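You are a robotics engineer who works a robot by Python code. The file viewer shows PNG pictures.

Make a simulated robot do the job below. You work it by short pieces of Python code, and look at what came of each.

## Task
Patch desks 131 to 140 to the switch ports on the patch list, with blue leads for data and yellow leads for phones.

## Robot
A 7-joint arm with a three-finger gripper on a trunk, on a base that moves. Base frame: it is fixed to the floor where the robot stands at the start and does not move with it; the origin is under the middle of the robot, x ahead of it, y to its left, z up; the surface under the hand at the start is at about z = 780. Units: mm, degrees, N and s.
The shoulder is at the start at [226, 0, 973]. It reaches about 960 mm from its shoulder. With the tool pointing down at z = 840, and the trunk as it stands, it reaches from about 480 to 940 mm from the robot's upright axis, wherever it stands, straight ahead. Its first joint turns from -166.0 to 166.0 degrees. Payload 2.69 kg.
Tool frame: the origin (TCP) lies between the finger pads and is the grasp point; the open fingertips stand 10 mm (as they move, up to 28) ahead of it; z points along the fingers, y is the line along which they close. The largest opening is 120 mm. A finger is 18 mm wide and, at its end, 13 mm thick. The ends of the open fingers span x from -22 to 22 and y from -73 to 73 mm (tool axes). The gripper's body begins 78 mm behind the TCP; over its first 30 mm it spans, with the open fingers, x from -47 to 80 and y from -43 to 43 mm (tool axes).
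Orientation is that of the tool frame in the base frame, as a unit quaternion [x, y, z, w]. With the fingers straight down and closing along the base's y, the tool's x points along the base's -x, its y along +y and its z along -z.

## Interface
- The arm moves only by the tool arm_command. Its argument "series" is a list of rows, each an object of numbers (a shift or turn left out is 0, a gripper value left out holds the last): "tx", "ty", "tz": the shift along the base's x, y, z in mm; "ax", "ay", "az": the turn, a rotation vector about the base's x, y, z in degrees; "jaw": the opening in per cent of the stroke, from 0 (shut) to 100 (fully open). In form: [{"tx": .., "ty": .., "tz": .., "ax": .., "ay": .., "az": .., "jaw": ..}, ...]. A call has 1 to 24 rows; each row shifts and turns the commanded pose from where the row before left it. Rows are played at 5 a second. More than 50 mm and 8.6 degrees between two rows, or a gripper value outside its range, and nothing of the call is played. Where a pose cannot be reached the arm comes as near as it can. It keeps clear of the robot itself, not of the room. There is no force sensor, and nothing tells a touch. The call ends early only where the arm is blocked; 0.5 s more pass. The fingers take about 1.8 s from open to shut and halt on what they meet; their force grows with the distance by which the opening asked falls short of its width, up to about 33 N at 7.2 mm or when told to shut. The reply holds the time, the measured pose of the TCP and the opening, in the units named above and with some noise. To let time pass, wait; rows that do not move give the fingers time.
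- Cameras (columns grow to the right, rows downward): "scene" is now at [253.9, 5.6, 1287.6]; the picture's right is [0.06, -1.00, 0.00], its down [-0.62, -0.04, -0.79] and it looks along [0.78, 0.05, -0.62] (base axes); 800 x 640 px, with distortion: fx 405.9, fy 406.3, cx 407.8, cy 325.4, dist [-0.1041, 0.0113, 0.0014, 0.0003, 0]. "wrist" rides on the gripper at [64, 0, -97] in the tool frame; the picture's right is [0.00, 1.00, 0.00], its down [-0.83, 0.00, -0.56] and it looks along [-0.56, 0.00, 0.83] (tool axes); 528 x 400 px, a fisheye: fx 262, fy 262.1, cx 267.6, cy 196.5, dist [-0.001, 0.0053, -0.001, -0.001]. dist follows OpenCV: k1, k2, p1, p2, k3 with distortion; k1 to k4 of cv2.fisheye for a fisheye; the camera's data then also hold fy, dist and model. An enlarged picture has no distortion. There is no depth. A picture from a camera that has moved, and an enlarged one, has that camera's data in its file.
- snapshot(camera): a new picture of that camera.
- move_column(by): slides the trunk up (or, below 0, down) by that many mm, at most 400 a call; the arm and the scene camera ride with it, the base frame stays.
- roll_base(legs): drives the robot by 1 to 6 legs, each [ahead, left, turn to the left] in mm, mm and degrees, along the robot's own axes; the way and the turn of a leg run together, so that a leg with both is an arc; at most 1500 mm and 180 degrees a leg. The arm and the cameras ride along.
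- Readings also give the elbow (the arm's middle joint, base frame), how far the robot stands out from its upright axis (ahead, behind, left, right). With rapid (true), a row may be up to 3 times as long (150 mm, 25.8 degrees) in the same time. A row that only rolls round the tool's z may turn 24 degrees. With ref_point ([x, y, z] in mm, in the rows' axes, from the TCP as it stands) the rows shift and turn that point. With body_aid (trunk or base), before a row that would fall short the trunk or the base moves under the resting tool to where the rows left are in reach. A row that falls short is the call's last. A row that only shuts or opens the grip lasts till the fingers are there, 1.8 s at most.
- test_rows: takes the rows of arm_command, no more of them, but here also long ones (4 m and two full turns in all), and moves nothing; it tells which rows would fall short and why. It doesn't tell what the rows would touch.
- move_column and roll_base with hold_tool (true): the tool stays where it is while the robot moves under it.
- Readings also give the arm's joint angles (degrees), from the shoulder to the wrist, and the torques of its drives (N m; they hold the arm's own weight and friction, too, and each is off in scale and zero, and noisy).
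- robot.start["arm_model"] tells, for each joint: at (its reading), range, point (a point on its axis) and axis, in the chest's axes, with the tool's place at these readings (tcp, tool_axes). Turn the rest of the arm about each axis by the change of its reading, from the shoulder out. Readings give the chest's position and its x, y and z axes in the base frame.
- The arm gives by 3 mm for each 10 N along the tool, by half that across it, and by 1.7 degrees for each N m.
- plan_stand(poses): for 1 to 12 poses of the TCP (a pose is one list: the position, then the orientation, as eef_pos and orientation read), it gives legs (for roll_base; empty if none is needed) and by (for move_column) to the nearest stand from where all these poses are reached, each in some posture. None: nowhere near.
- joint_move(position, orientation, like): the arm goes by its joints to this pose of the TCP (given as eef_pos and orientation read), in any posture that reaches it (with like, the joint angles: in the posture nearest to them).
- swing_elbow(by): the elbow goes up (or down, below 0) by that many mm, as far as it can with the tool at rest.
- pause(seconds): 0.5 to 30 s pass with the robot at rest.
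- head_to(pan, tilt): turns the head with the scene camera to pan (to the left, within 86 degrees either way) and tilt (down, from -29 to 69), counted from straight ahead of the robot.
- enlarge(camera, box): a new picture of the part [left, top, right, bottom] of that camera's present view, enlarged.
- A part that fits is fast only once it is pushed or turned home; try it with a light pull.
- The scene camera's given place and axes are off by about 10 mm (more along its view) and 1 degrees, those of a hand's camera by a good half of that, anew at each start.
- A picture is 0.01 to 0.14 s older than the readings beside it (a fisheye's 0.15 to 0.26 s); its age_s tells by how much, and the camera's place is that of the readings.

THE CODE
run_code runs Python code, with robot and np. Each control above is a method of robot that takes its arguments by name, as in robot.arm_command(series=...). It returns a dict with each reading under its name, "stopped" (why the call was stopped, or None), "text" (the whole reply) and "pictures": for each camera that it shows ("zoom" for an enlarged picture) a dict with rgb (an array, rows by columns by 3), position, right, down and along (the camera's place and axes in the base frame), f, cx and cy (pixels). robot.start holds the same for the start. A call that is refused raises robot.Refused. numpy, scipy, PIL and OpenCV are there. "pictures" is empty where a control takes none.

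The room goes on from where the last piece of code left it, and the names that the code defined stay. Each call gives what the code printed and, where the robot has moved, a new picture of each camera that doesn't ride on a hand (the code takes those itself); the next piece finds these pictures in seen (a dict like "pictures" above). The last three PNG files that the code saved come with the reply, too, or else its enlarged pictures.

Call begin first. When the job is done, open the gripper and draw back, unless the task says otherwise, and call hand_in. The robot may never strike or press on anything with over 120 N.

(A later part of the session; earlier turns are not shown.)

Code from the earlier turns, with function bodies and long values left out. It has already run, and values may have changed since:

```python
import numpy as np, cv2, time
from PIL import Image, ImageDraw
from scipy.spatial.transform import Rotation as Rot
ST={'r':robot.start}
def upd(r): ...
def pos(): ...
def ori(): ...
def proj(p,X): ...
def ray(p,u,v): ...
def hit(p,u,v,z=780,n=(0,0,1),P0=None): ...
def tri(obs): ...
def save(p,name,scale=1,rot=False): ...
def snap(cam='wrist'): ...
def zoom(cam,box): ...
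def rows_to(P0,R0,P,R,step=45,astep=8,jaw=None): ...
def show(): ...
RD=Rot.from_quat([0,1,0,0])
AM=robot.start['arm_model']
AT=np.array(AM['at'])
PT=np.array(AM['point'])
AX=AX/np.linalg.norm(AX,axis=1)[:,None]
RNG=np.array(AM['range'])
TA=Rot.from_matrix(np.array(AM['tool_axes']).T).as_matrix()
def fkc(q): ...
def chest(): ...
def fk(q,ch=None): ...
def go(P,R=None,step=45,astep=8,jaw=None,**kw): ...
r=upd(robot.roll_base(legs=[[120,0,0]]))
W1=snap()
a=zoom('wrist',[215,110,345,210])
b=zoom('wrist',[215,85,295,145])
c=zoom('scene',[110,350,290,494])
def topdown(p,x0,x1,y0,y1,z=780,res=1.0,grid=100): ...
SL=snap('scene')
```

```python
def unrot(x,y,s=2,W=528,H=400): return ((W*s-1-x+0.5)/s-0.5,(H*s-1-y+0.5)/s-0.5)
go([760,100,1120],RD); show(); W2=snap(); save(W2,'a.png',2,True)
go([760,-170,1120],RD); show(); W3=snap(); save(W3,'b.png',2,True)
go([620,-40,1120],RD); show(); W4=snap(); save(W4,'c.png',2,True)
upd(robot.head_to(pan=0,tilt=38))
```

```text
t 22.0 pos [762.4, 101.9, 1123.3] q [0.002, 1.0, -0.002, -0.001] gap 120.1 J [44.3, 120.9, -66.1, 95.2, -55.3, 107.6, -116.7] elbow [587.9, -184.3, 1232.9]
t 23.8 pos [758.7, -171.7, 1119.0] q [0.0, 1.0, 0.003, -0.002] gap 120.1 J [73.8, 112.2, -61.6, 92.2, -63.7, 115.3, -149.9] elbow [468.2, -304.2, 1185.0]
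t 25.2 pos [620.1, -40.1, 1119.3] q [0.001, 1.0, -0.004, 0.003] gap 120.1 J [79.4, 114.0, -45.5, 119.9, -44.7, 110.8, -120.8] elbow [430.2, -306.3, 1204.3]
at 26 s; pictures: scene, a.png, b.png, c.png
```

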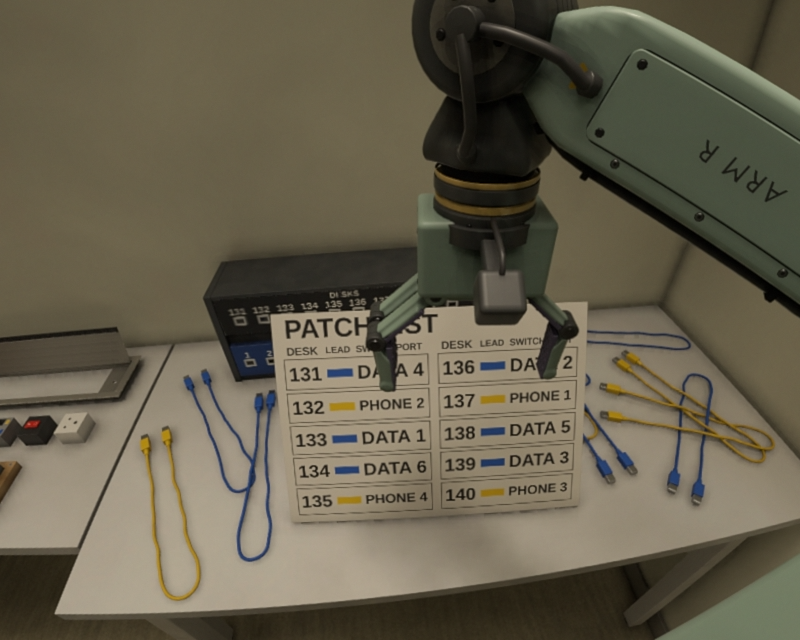

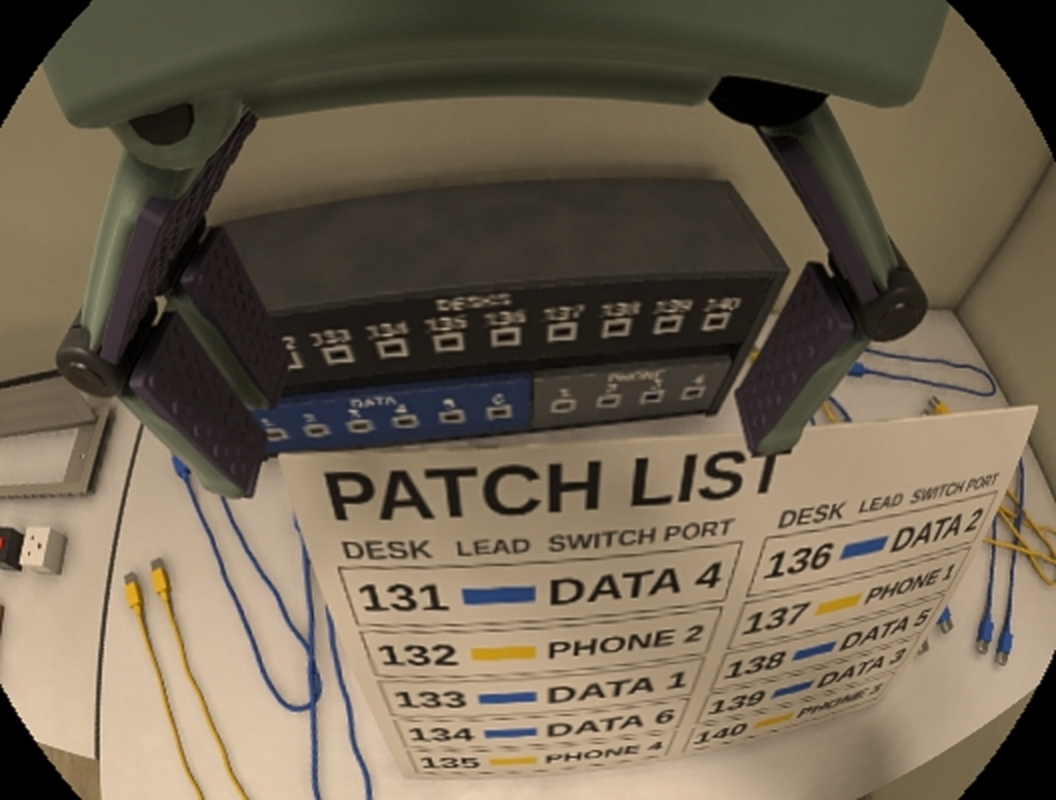

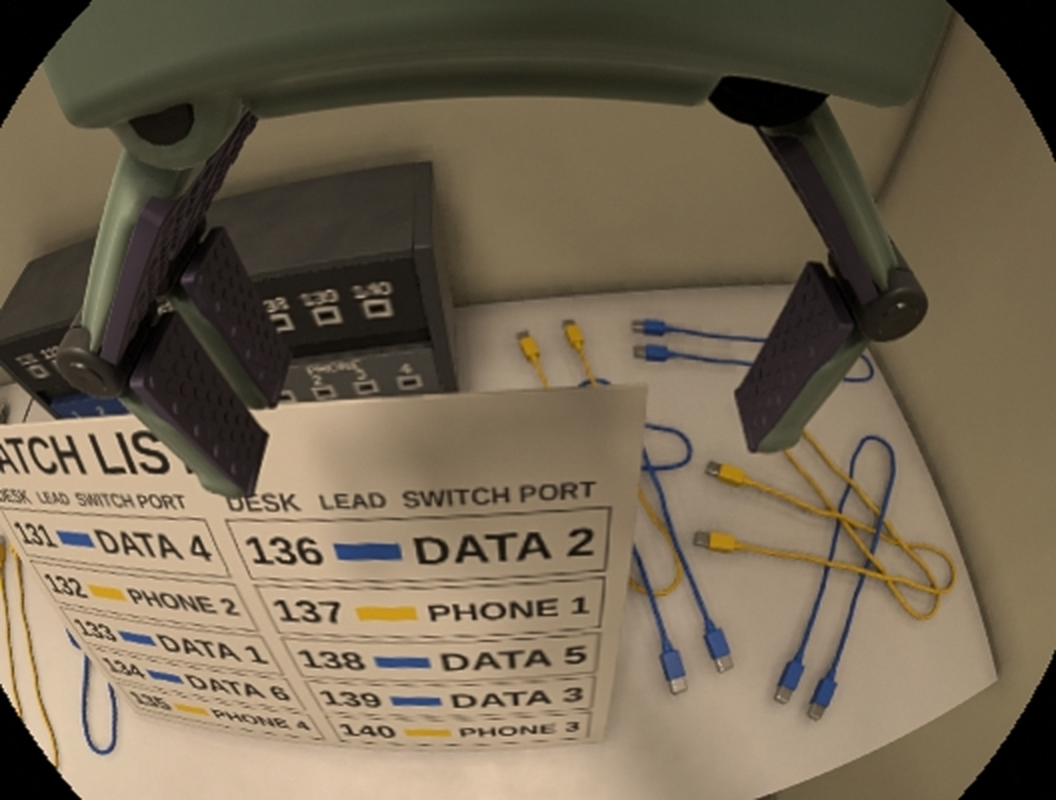

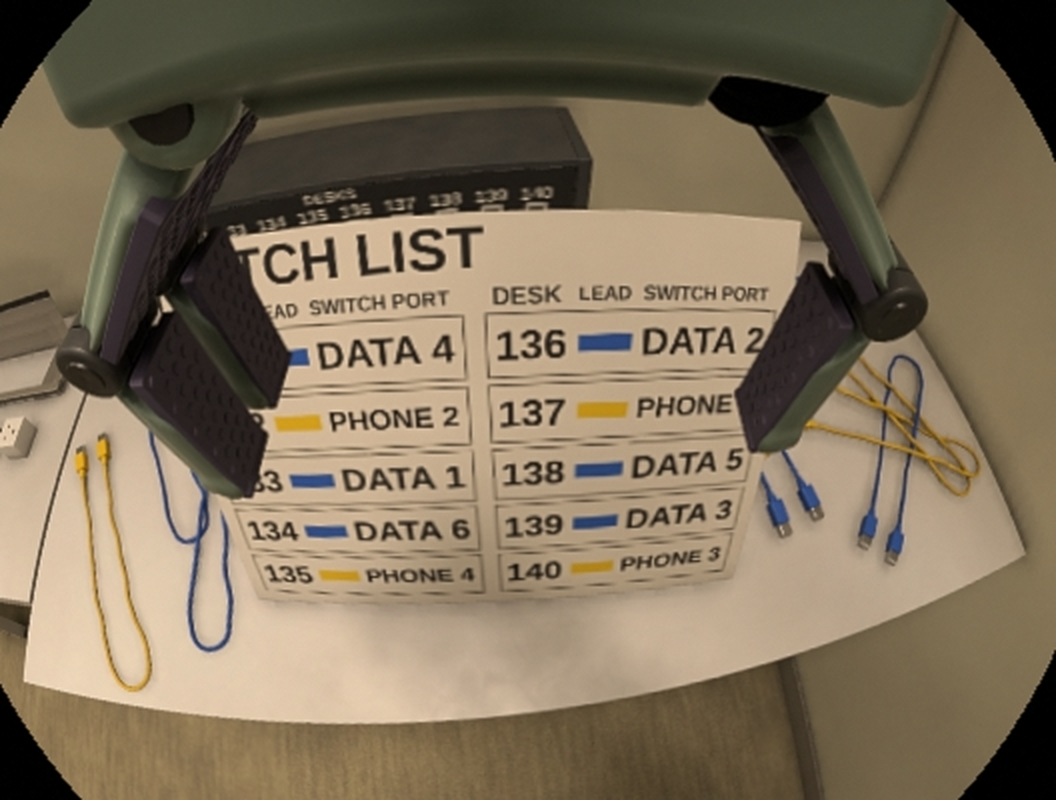

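```python
def T(*o): return tri([(p,*unrot(x,y)) for p,x,y in o])
BTL=T((W1,16,645),(W2,279,454));BTR=T((W1,975,600),(W2,1037,406),(W3,645,385),(W4,800,220))
BBL=T((W2,405,778),(W4,255,600));BBR=T((W3,604,741),(W4,732,577))
print(BTL,BTR,BBL,BBR)
print('140',T((W1,565,427),(W2,715,321),(W3,377,307)),'P4',T((W1,566,488),(W2,693,393),(W3,410,383)),'133',T((W1,155,467),(W2,339,355)))
from scipy.optimize import least_squares
def ik(P,R,q0,ch=None,w=0.02,margin=4):
    Rm=R.as_matrix()
    def f(q):
        p,Rq,_,_=fk(q,ch)
        return np.concatenate([p-P,Rot.from_matrix(Rq@Rm.T).as_rotvec()*300,w*(q-q0)])
    lo=RNG[:,0]+margin;hi=RNG[:,1]-margin
    s=least_squares(f,np.clip(q0,lo+.01,hi-.01),bounds=(lo,hi),max_nfev=60)
    return s.x,np.linalg.norm(s.fun[:6])
q=np.array(ST['r']['joint angles']);print(fk(q)[2])
```

```text
(array([ 791.51,  195.36, 1041.06]), array([2.1, 2.1])) (array([ 820.35, -224.89, 1042.05]), array([1.88, 1.08, 0.41, 1.11])) (array([638.76, 188.02, 782.88]), array([3.15, 3.15])) (array([ 669.63, -239.1 ,  768.82]), array([0.83, 0.83]))
140 (array([979.12, -59.59, 926.05]), array([1.39, 1.63, 1.17])) P4 (array([981.39, -68.74, 822.27]), array([2.34, 1.92, 1.17])) 133 (array([939.55, 234.03, 926.72]), array([0.81, 0.81]))
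[[ 346.9     0.04 1134.  ]
 [ 346.9     0.04 1034.  ]
 [ 365.4   -96.95 1077.78]
 [ 431.37 -308.73 1202.43]
 [ 503.11 -236.62 1266.88]
 [ 620.34  -40.07 1353.77]
 [ 620.53  -40.13 1283.77]]
at 26 s; pictures: none, as the robot has not moved
```

```python
BT0=(BTL[0]+BTR[0])/2
bu=BTL[0]-BTR[0];bu[2]=0;bu/=np.linalg.norm(bu);bf=np.cross(bu,[0,0,1]);Z=np.array([0,0,1.])
bn=-np.cos(np.radians(30))*bf+0.5*Z;bd=-0.5*bf-np.cos(np.radians(30))*Z
print(BT0,bu,bf)
def Rtool(z,y):
    z=np.array(z,float);z/=np.linalg.norm(z);y=np.array(y,float);y-=z*(y@z);y/=np.linalg.norm(y)
    return Rot.from_matrix(np.stack([np.cross(y,z),y,z],1))
rng=np.random.default_rng(0)
c0,C0=chest()
for dx,dy in ((0,0),(80,0),(80,150),(80,-150)):
  for sg in (1,-1):
    for ph in (0,25,-25):
        z=np.cos(np.radians(ph))*bd+np.sin(np.radians(ph))*bu
        R=Rtool(z,sg*bn);best=[]
        for k in range(4):
            q0=q if k==0 else q+rng.normal(0,40,7)*[1,.3,1,.5,1,.3,3]
            s,e=ik(BT0+15*bd+[0,0,30],R,q0,(c0+[dx,dy,0],C0),w=0.005,margin=2)
            best.append((e,s))
        e,s=min(best,key=lambda t:t[0]);print(dx,dy,sg,ph,round(e,1),np.round(s))
```

```text
[ 805.93  -14.76 1041.56] [-0.07  1.    0.  ] [ 1.    0.07 -0.  ]
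0 0 1 0 27.6 [ 45. 122. -94.  81. -41. 113. 125.]
0 0 1 25 0.0 [ 51. 122. -98.  76. -22. 108. 121.]
0 0 1 -25 78.6 [ 41. 122. -95.  91. -59. 113. 126.]
0 0 -1 0 14.1 [ -42.  122.   94.   78.   37.  113. -135.]
0 0 -1 25 0.0 [ 52. 114. -87.  76. -30. 111. -51.]
0 0 -1 -25 78.6 [ 41. 122. -95.  91. -59. 113. -54.]
80 0 1 0 11.1 [ 56. 122. -84.  96. -37. 113. 134.]
80 0 1 25 116.3 [  51.   79.  -45.  111.  -42.  113. -170.]
80 0 1 -25 72.5 [ 51. 122. -85. 107. -52. 113. 137.]
80 0 -1 0 0.0 [ -53.  120.   82.   95.   35.  113. -145.]
80 0 -1 25 0.0 [ 66. 122. -87.  95. -22. 102. -53.]
80 0 -1 -25 0.0 [ -56.   91.   59.   98.   42.  113. -165.]
80 150 1 0 37.7 [ 72. 122. -87.  95. -47. 113. 113.]
80 150 1 25 8.2 [ 74. 122. -94.  84. -27. 113. 109.]
80 150 1 -25 71.2 [ 70. 122. -85. 107. -66. 113. 114.]
80 150 -1 0 37.7 [ 72. 122. -87.  95. -47. 113. -67.]
80 150 -1 25 8.2 [ 74. 122. -94.  84. -27. 113. -71.]
80 150 -1 -25 0.0 [ -43.  100.   67.  100.   39.   95. -170.]
80 -150 1 0 99.0 [  32.   96.  -61.  105.  -44.  113. -170.]
80 -150 1 25 49.5 [  33.   79.  -46.  104.  -51.  113. -170.]
80 -150 1 -25 63.1 [ 27. 122. -91.  97. -43. 113. 151.]
80 -150 -1 0 0.0 [ 35. 122. -87.  90. -33. 110. -31.]
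80 -150 -1 25 0.0 [ 42.  95. -63.  97. -41. 105. -14.]
80 -150 -1 -25 63.1 [ 27. 122. -91.  97. -43. 113. -29.]
at 26 s; pictures: none, as the robot has not moved
```

```python
SREF=seen['scene']
upd(robot.head_to(pan=85,tilt=15)); D1=snap('scene'); save(D1,'a.png')
upd(robot.head_to(pan=0,tilt=30))
r=upd(robot.roll_base(legs=[[-250,0,0],[0,0,110]])); print(r['text'])
D2=snap('scene')
```

```text
time: 37.0
eef_pos: [-253.5, 484.8, 1118.8]
orientation: [0.813, -0.582, 0.0, -0.001]
finger_gap: 120.1
joint angles: [79.3, 113.9, -45.6, 119.7, -44.5, 110.8, -120.9]
joint torques: [1.62, 16.56, 4.57, -3.94, -0.03, -0.13, 0.06]
elbow: [60.1, 392.2, 1203.5]
trunk travel left (down, up): [-611.0, 2.0]
robot x, y, heading: [-133.9, 2.7, 108.8]
stands out: [549.0, 306.0, 306.0, 381.0]
chest position: [-170.4, 120.0, 1035.1]
chest axes: [[-0.3249, 0.9457, 0.0], [-0.9457, -0.3249, 0.0001], [0.0001, 0.0, 1.0]]
head pan, tilt: [-0.1, 30.0]
at 37 s; pictures: scene, a.png
```

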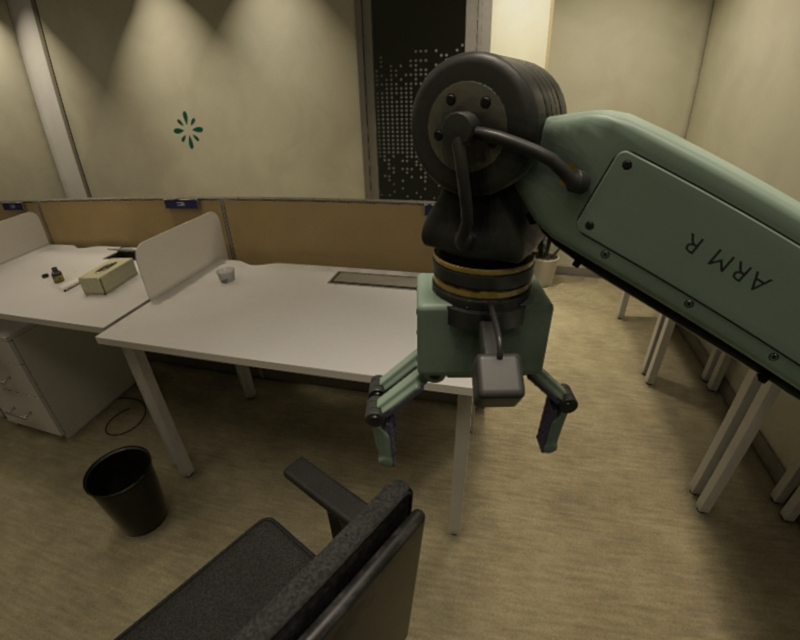

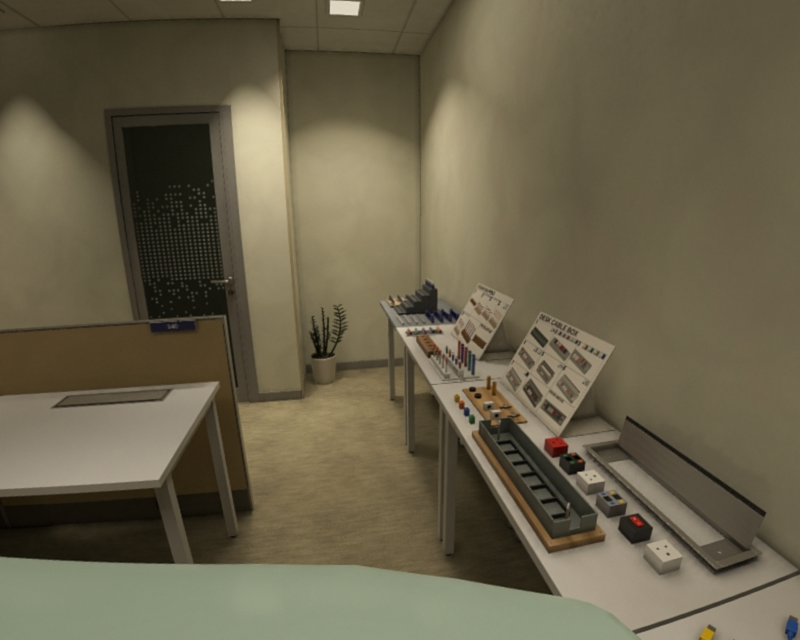

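```python
print(tri([(D1,53,407),(D2,329,283)]),tri([(D1,67,394),(D2,337,271)]))
print('leg',hit(D2,455,534,0),'left leg',hit(D2,190,476,0),'back leg',hit(D1,233,537,0))
for z in (720,750): print(z,hit(D1,161,483,z),hit(D1,219,382,z),hit(D2,97,339,z),hit(D2,470,390,z))
for z in (850,950,1000): print('chair back',z,hit(D2,410,490,z),hit(D2,425,515,z))
print('arm',hit(D2,290,470,680),'seat',hit(D2,270,520,480))
print('left table legs',hit(D2,705,513,0),hit(D2,650,384,0))
upd(robot.head_to(pan=5,tilt=55))
```

```text
(array([-987.17, 1537.34,  707.95]), array([0.18, 0.18])) (array([-1015.62,  1660.21,   708.09]), array([0.81, 0.81]))
leg [-331.32 1112.1     0.  ] left leg [-1437.88   986.56     0.  ] back leg [-385.33 1624.95    0.  ]
720 [-295.22 1039.68  720.  ] [-381.3  1737.57  720.  ] [-1489.31   898.46   720.  ] [-324.41 1045.5   720.  ]
750 [-269.25  998.02  750.  ] [-351.48 1664.72  750.  ] [-1429.88   868.01   750.  ] [-319.3 1008.2  750. ]
chair back 850 [-339.81  621.04  850.  ] [-306.03  587.31  850.  ]
chair back 950 [-315.46  547.89  950.  ] [-288.26  520.73  950.  ]
chair back 1000 [-303.29  511.32 1000.  ] [-279.38  487.44 1000.  ]
arm [-636.08  708.12  680.  ] seat [-721.57  692.75  480.  ]
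left table legs [ 595.02 1471.17    0.  ] [ 503.99 2301.63    0.  ]
at 38 s; pictures: scene
```

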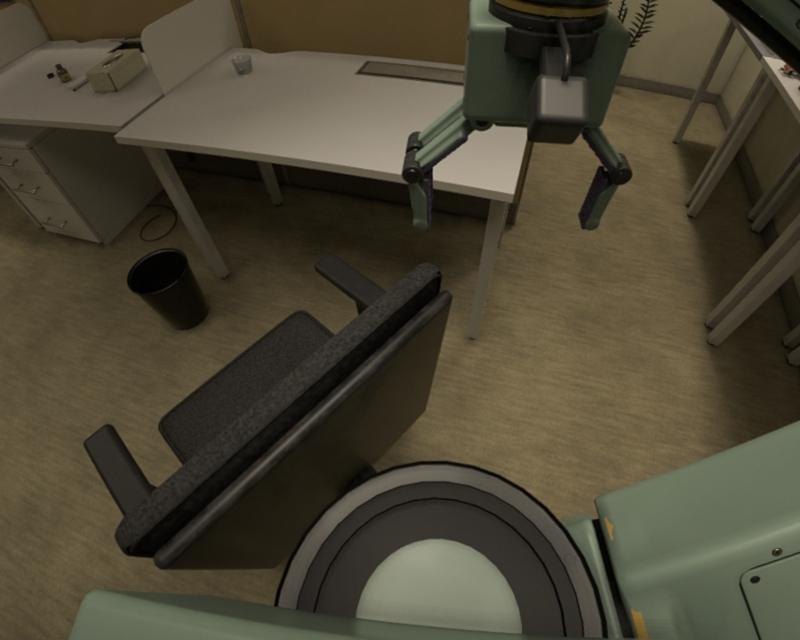

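```python
DC=seen['scene']
print('chair',tri([(D2,402,483),(DC,428,266)]),tri([(D2,422,512),(DC,449,294)]))
def base(): return np.array(ST['r']['robot x, y, heading'])
def drive_to(x,y,h=None,**kw):
    b=base();a=np.radians(b[2]);d=np.array([x,y])-b[:2]
    legs=[]
    if np.linalg.norm(d)>3: legs.append([float(d[0]*np.cos(a)+d[1]*np.sin(a)),float(-d[0]*np.sin(a)+d[1]*np.cos(a)),0])
    if h is not None and abs(h-b[2])>0.5: legs.append([0,0,float((h-b[2]+180)%360-180)])
    if not legs: return
    r=upd(robot.roll_base(legs=legs,**kw));print('base',base(),[l for l in r['text'].split('\n') if 'bump' in l or 'short' in l or 'block' in l]);return r
upd(robot.head_to(pan=0,tilt=38))
drive_to(*base()[:2],0)
drive_to(190,-100,0);show()
```

```text
chair (array([-329.87,  550.8 ,  953.84]), array([2.97, 2.97])) (array([-295.81,  531.6 ,  937.62]), array([0.81, 0.81]))
base [-132.8    1.     0.9] []
base [ 201.3 -103.2   -0.1] []
t 47.0 pos [698.5, -145.0, 1117.8] q [0.003, 1.0, -0.001, 0.001] gap 120.1 J [79.3, 113.9, -45.6, 119.7, -44.5, 110.8, -120.9] elbow [507.9, -411.3, 1203.6]
at 47 s; pictures: scene
```

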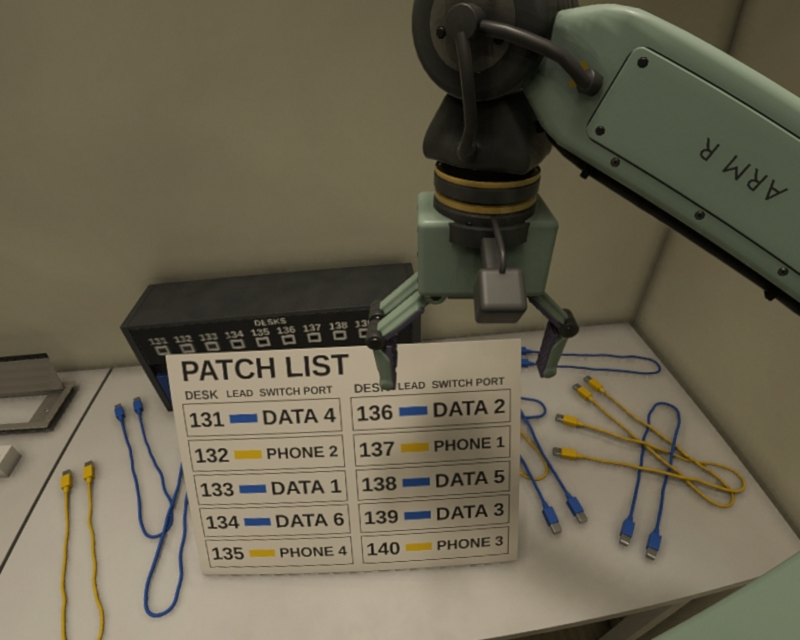

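```python
def test(wps,P0=None,R0=None):
    P0=pos() if P0 is None else P0;R0=ori() if R0 is None else R0;rows=[]
    for P,R in wps:
        rows+=rows_to(P0,R0,P,R,step=4000,astep=400);P0=np.array(P,float);R0=R
    t=robot.test_rows(series=rows);print(t['text']);return t
ph=np.radians(10);zt=np.cos(ph)*bd+np.sin(ph)*bu;RB=Rtool(zt,-bn)
R90=Rtool([0,0,-1],bf)
test([([780,-30,1110],R90),(BT0-60*zt,RB),(BT0+15*zt,RB),(BT0+15*zt+[0,0,50],RB)])
```

```text
every row is in reach
at 47 s; pictures: scene
```

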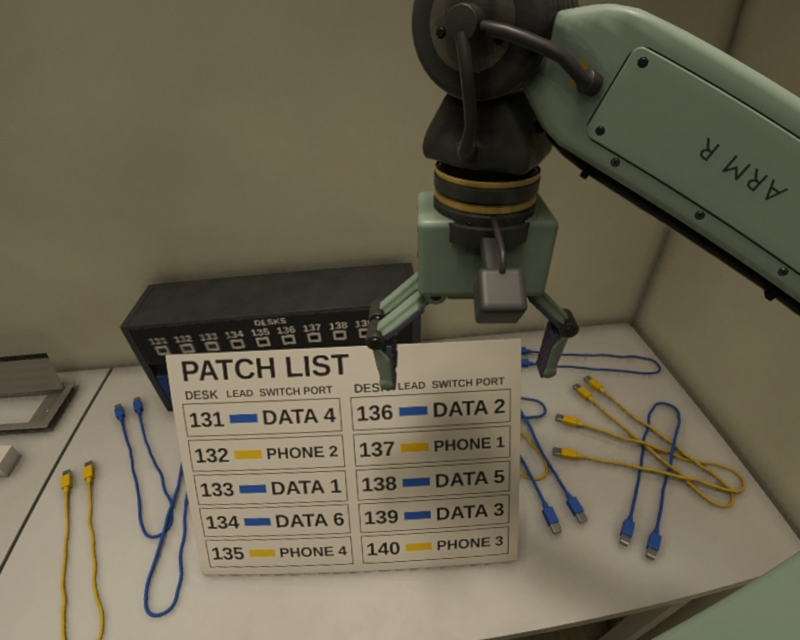

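```python
go([780,-30,1110],R90,jaw=45);show()
go(BT0-60*zt,RB,step=20,astep=5);show()
W=snap();save(W,'a.png',2)
```

```text
t 49.7 pos [781.4, -29.4, 1110.3] q [0.683, 0.73, -0.002, 0.001] gap 53.4 J [54.2, 119.7, -59.0, 108.1, -50.8, 105.9, -26.2] elbow [629.9, -332.4, 1226.0]
t 51.6 pos [836.1, -25.4, 1094.2] q [0.675, 0.686, -0.13, -0.24] gap 53.4 J [40.6, 115.8, -79.1, 81.7, -34.4, 115.7, -34.1] elbow [691.9, -286.3, 1201.8]
at 52 s; pictures: scene, a.png
```

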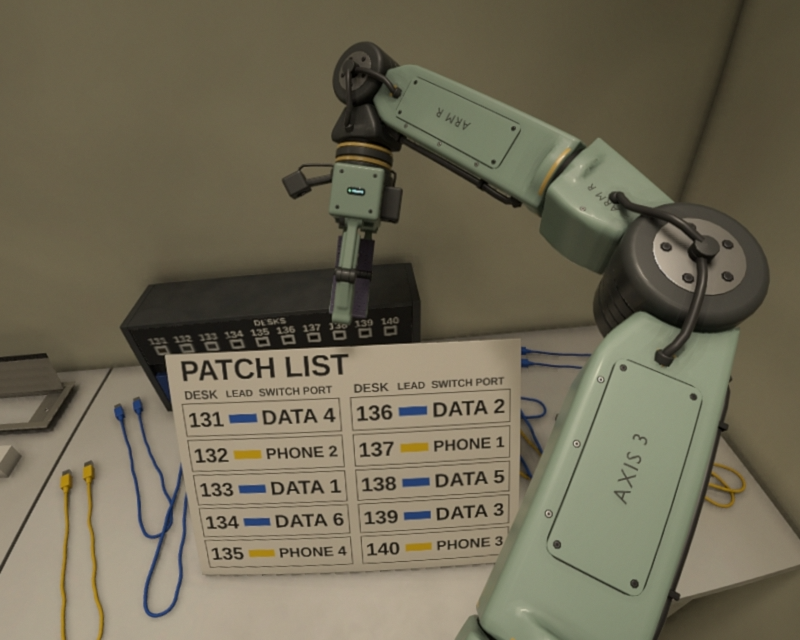

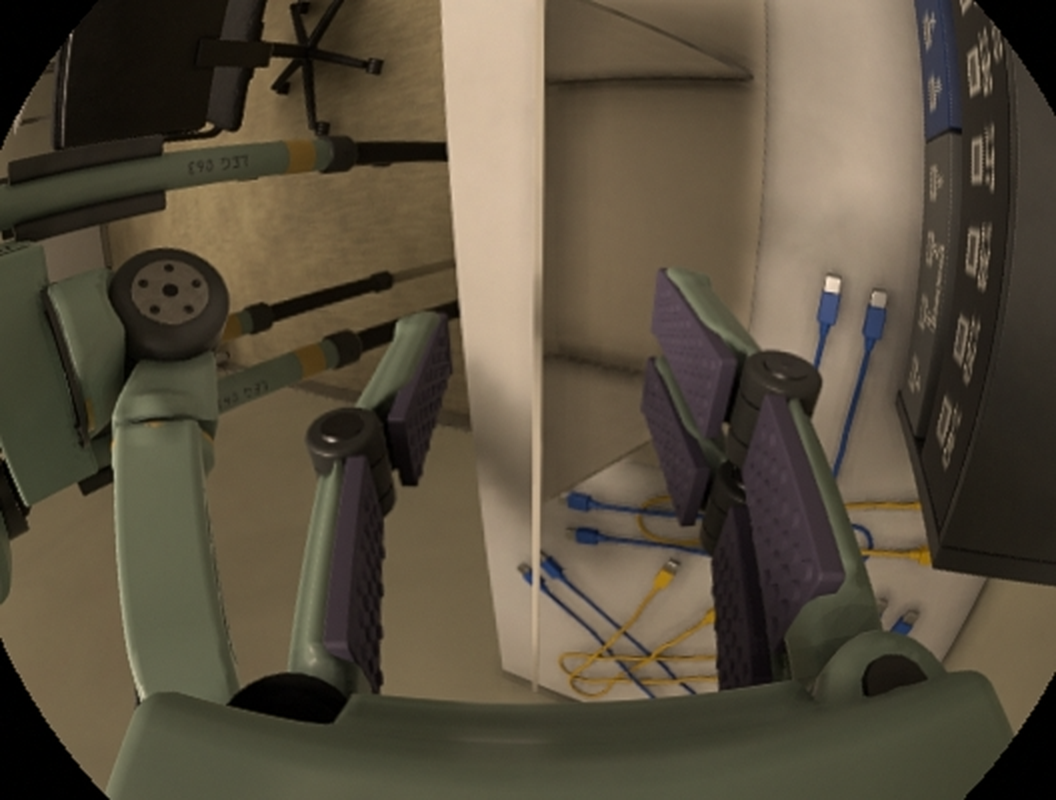

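```python
PB=BT0+12*zt+1.5*bn
go(PB,RB,step=15,jaw=25);show()
def jaw(v,n=1):
    return upd(robot.arm_command(series=[dict(jaw=float(v))]*n))
jaw(0);show();print(ST['r']['joint torques'])
Wa=snap();save(Wa,'a.png',2);Sa=snap('scene')
PBg=pos();RBg=ori()
upd(robot.arm_command(series=[dict(tz=2)]*3));show();print(ST['r']['joint torques'])
Wb=snap();save(Wb,'b.png',2)
```

```text
t 53.0 pos [797.6, -12.7, 1031.0] q [0.671, 0.69, -0.13, -0.238] gap 29.4 J [45.3, 112.3, -80.2, 96.6, -36.0, 105.9, -31.1] elbow [679.1, -314.1, 1178.6]
t 53.9 pos [797.2, -12.7, 1031.3] q [0.672, 0.689, -0.131, -0.239] gap 3.2 J [45.3, 112.3, -80.2, 96.6, -35.9, 106.0, -31.0] elbow [679.1, -314.1, 1178.6]
[1.89, 24.63, 7.06, -2.39, 0.7, 0.05, 0.03]
t 54.8 pos [797.8, -11.7, 1037.1] q [0.671, 0.69, -0.128, -0.237] gap 3.2 J [45.3, 112.7, -79.6, 96.2, -35.6, 106.3, -30.9] elbow [683.8, -313.6, 1179.7]
[1.17, 25.18, 7.66, -2.69, 1.14, 0.43, 0.08]
at 55 s; pictures: scene, a.png, b.png
```

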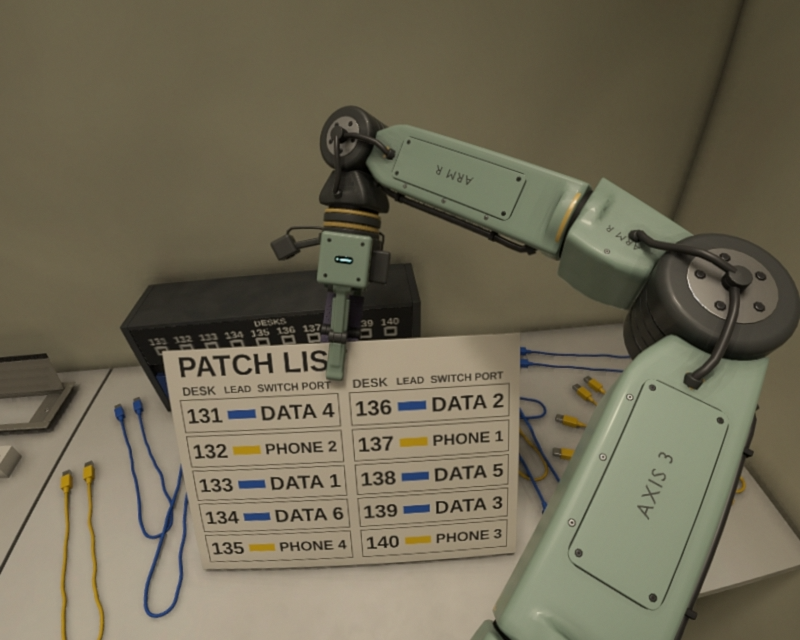

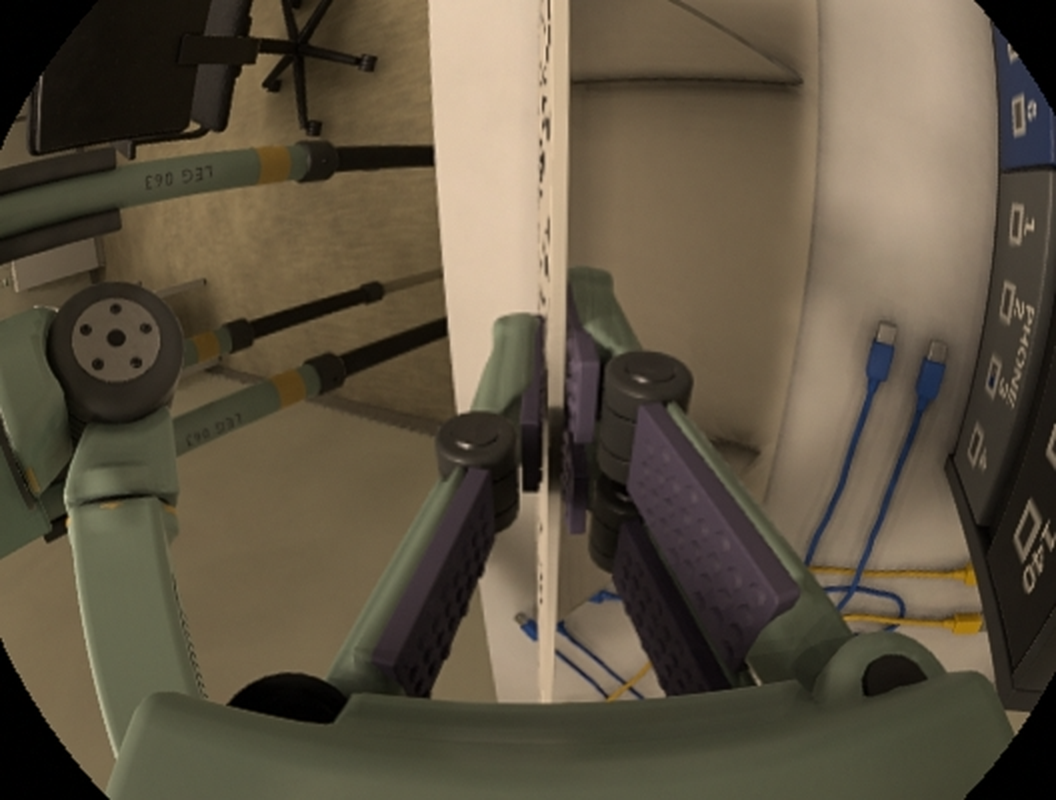

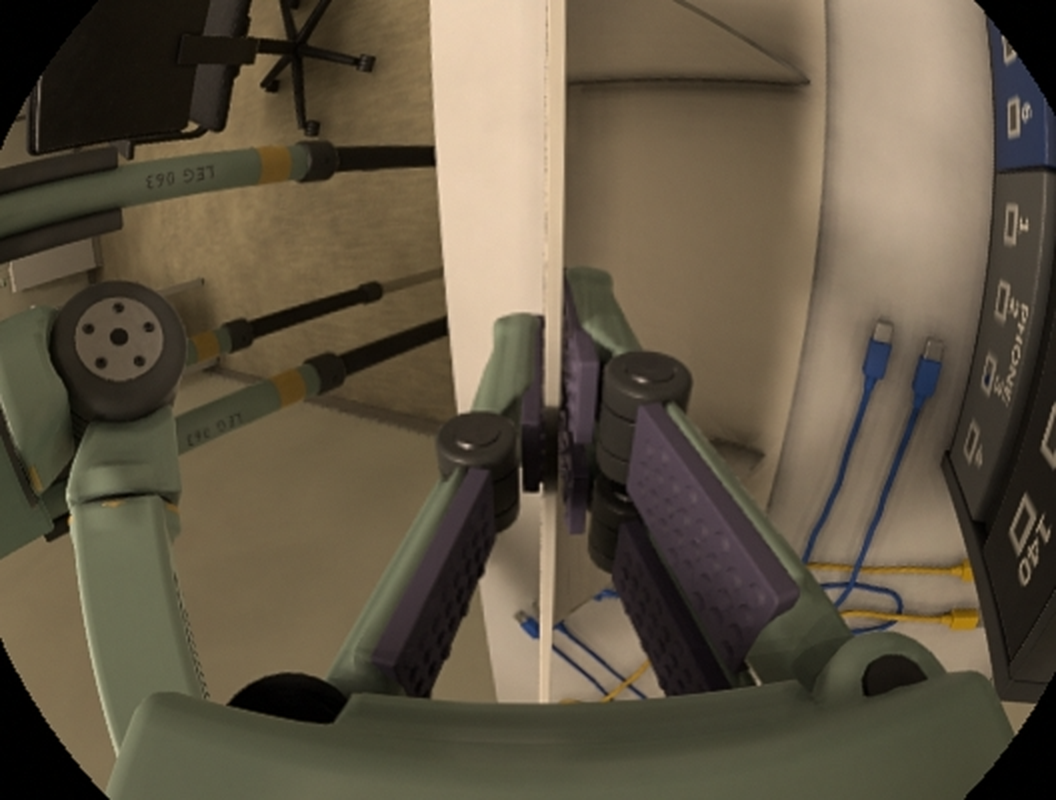

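```python
upd(robot.arm_command(series=[dict(tz=5,tx=-3)]*6));show();print(ST['r']['joint torques'])
Wb=snap();save(Wb,'a.png',2)
upd(robot.pause(seconds=3))
Wc=snap();save(Wc,'b.png',2)
```

```text
t 56.3 pos [778.9, -12.8, 1068.0] q [0.671, 0.69, -0.128, -0.237] gap 3.2 J [47.1, 115.7, -76.7, 97.1, -31.7, 107.4, -29.4] elbow [667.6, -318.9, 1198.6]
[1.34, 23.6, 7.26, -3.17, 1.13, 0.4, 0.12]
at 59 s; pictures: scene, a.png, b.png
```

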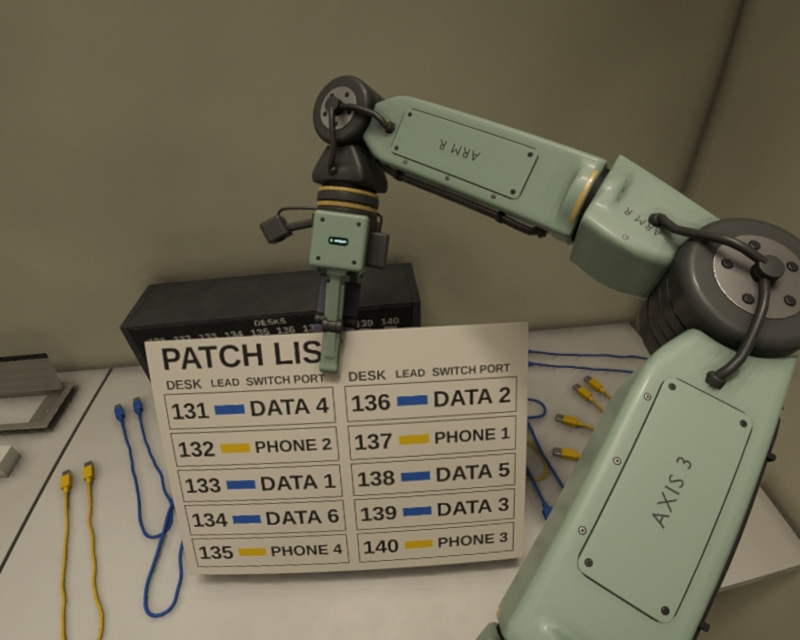

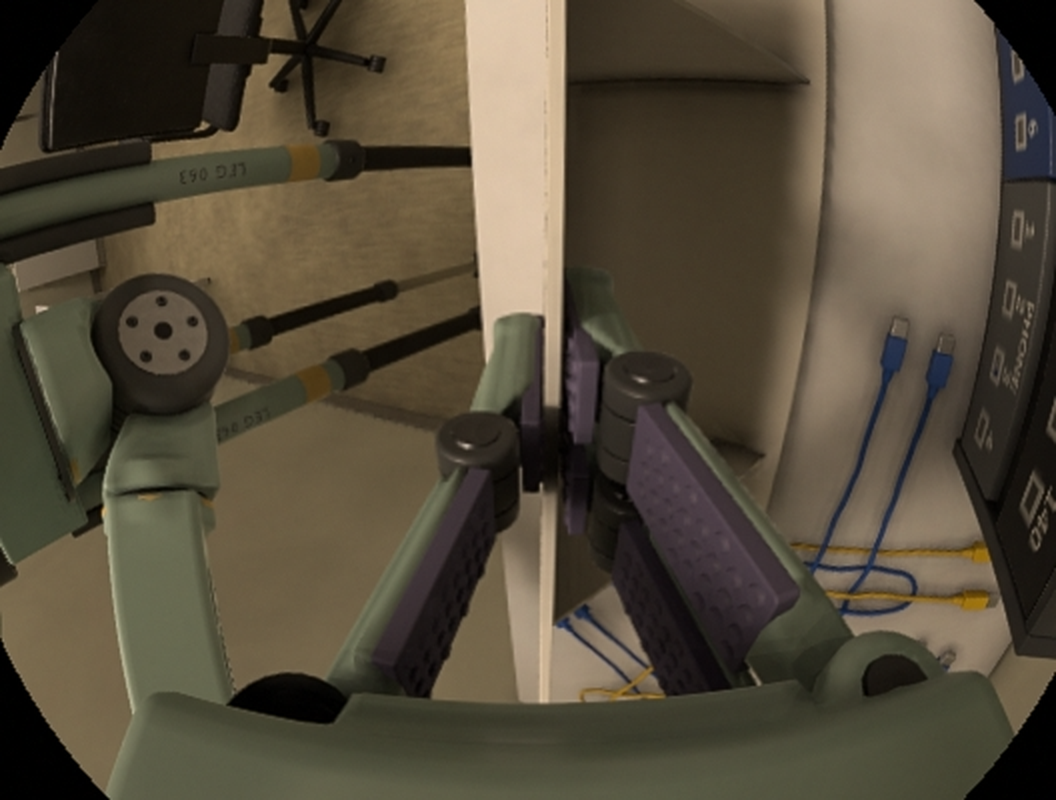

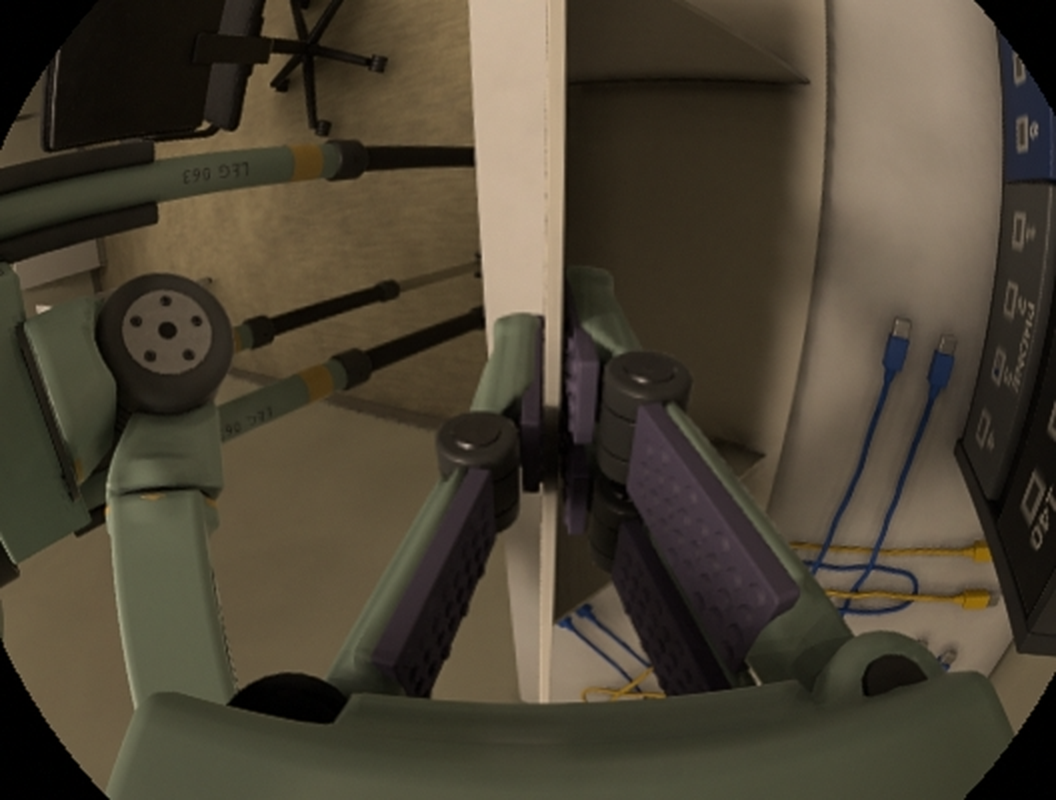

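```python
go(pos()+[0,0,15],ori(),step=8);show()
drive_to(110,-100)
go(pos()+[0,-70,0],ori(),step=12);show()
upd(robot.head_to(pan=10,tilt=35))
drive_to(*base()[:2],90);show()
W=snap();save(W,'a.png',1.5)
```

```text
t 60.1 pos [778.8, -13.0, 1084.1] q [0.672, 0.69, -0.128, -0.235] gap 3.2 J [46.6, 116.7, -75.6, 95.2, -30.6, 109.2, -29.0] elbow [668.7, -312.1, 1203.6]
base [108.2 -99.1  -0.2] []
t 63.3 pos [688.1, -76.4, 1080.9] q [0.672, 0.69, -0.129, -0.237] gap 3.2 J [54.8, 114.6, -73.8, 95.7, -32.8, 114.3, -34.6] elbow [545.5, -346.9, 1193.5]
base [ 109.4 -100.9   90.8] []
t 68.6 pos [74.5, 482.9, 1082.7] q [-0.022, 0.963, -0.26, -0.074] gap 3.2 J [54.7, 114.6, -73.8, 95.7, -32.8, 114.3, -34.6] elbow [343.2, 343.6, 1195.9]
at 69 s; pictures: scene, a.png
```

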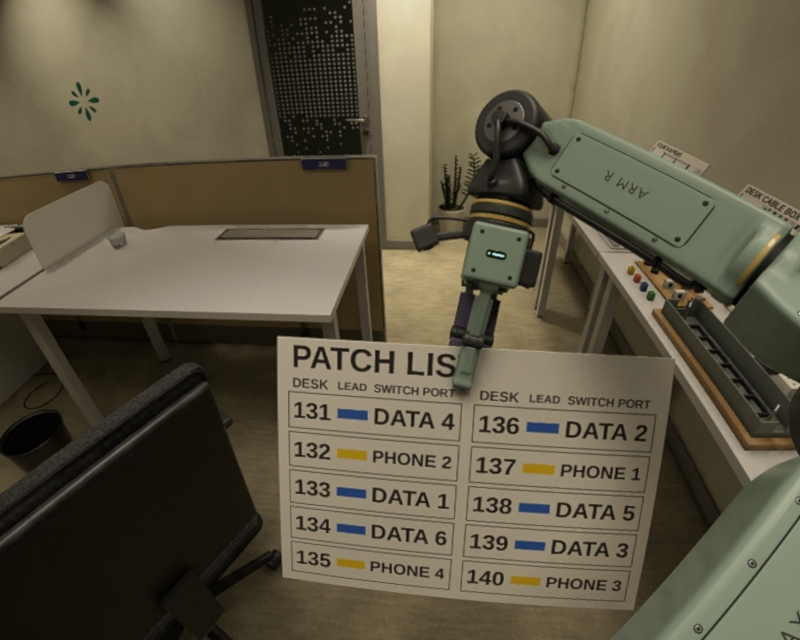

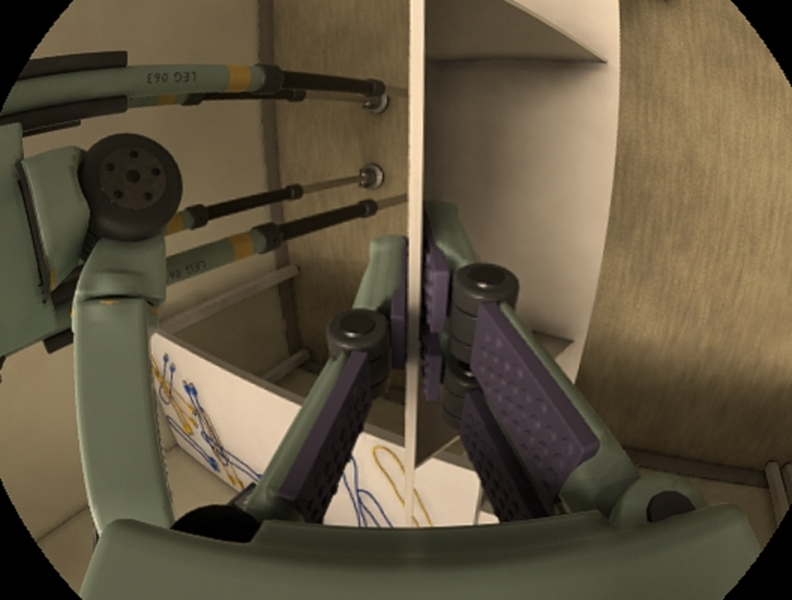

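```python
D3=seen['scene']
print('caster',hit(D3,277,563,20),'desk corner',hit(D3,331,317,715),hit(D3,368,225,715),tri([(D3,331,317),(DC,514,193),(D1,161,483)]), tri([(D3,368,225),(D1,219,382)]))
r=drive_to(110,500);show()
r=drive_to(90,930);show()
```

```text
caster [-435.7   649.29   20.  ] desk corner [-307.83 1054.62  715.  ] [-394.63 1763.74  715.  ] (array([-310.69, 1066.45,  709.38]), array([2.8 , 9.31, 7.12])) (array([-401.57, 1787.22,  702.62]), array([2.86, 2.86]))
base [105.4 506.8  90.7] []
t 72.1 pos [80.1, 1090.6, 1082.7] q [-0.019, 0.963, -0.259, -0.075] gap 3.2 J [54.8, 114.6, -73.8, 95.7, -32.8, 114.3, -34.6] elbow [347.0, 953.0, 1195.8]
base [ 92.9 933.7  90.2] []
t 74.9 pos [67.1, 1515.3, 1082.3] q [-0.018, 0.963, -0.258, -0.075] gap 3.2 J [54.8, 114.6, -73.8, 95.7, -32.8, 114.3, -34.6] elbow [333.9, 1375.5, 1195.6]
at 75 s; pictures: scene
```

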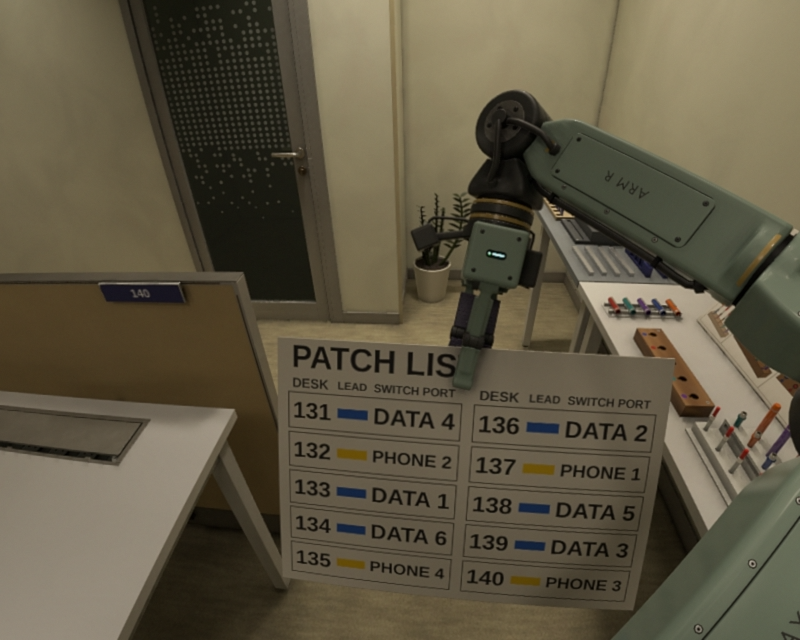

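```python
D4=seen['scene']
print(tri([(D3,368,225),(D1,219,382),(D4,235,409)]))
upd(robot.head_to(pan=0,tilt=42))
drive_to(*base()[:2],182);show()
drive_to(60,1290);show()
W=snap();save(W,'a.png',2)
```

```text
(array([-368.71, 1684.54,  745.66]), array([2.41, 9.71, 7.31]))
base [  92.5  933.1 -179.1] []
t 80.5 pos [-487.6, 901.2, 1082.9] q [0.697, -0.665, 0.235, -0.13] gap 3.2 J [54.8, 114.6, -73.8, 95.7, -32.8, 114.3, -34.6] elbow [-348.9, 1174.8, 1194.9]
base [  64.7 1282.  -178.8] []
t 83.8 pos [-520.1, 1249.5, 1083.6] q [0.696, -0.666, 0.234, -0.131] gap 3.2 J [54.7, 114.6, -73.8, 95.7, -32.8, 114.3, -34.6] elbow [-383.8, 1521.6, 1193.9]
at 84 s; pictures: scene, a.png
```

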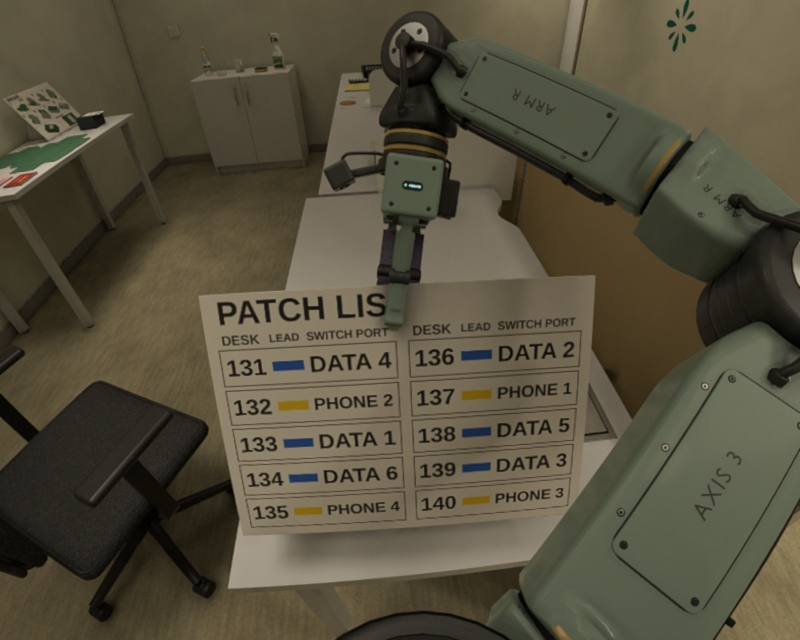

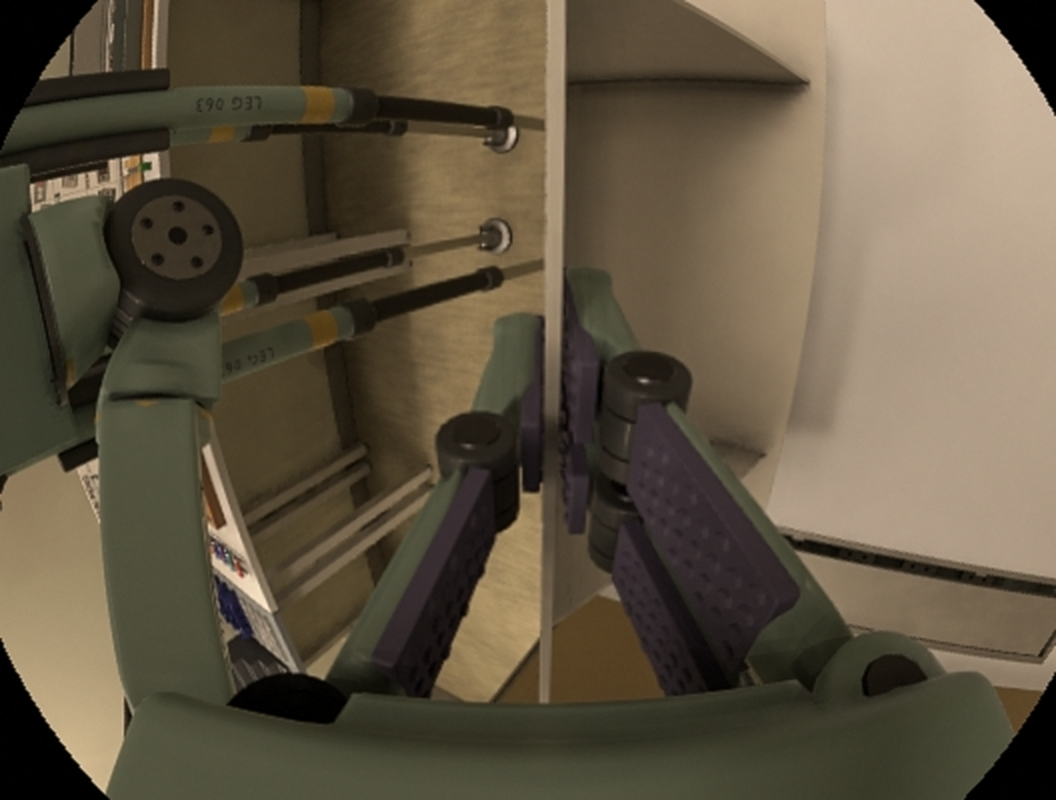

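```python
D5=seen['scene']
print(tri([(D3,331,317),(DC,514,193),(D1,161,483),(D5,229,587)]),tri([(D3,331,317),(D5,229,587)]),tri([(D4,119,464),(D5,584,442),(D3,318,239)]))
go(pos()+[-90,10,-50],ori(),step=15);show();print(ST['r']['joint torques'])
upd(robot.pause(seconds=.5))
W=snap();save(W,'a.png',2)
```

```text
(array([-309.01, 1040.28,  729.16]), array([ 8.43,  8.55, 16.46, 24.09])) (array([-316.44, 1036.75,  730.24]), array([16.1, 16.1])) (array([-549.56, 1548.89,  733.03]), array([26.63, 28.66, 11.89]))
t 85.7 pos [-611.5, 1260.3, 1032.7] q [0.696, -0.666, 0.234, -0.131] gap 3.2 J [44.5, 111.9, -85.5, 79.2, -41.9, 115.7, -46.5] elbow [-430.1, 1481.0, 1171.5]
[1.86, 30.26, 7.58, -2.27, 0.93, 0.72, 0.16]
at 86 s; pictures: scene, a.png
```

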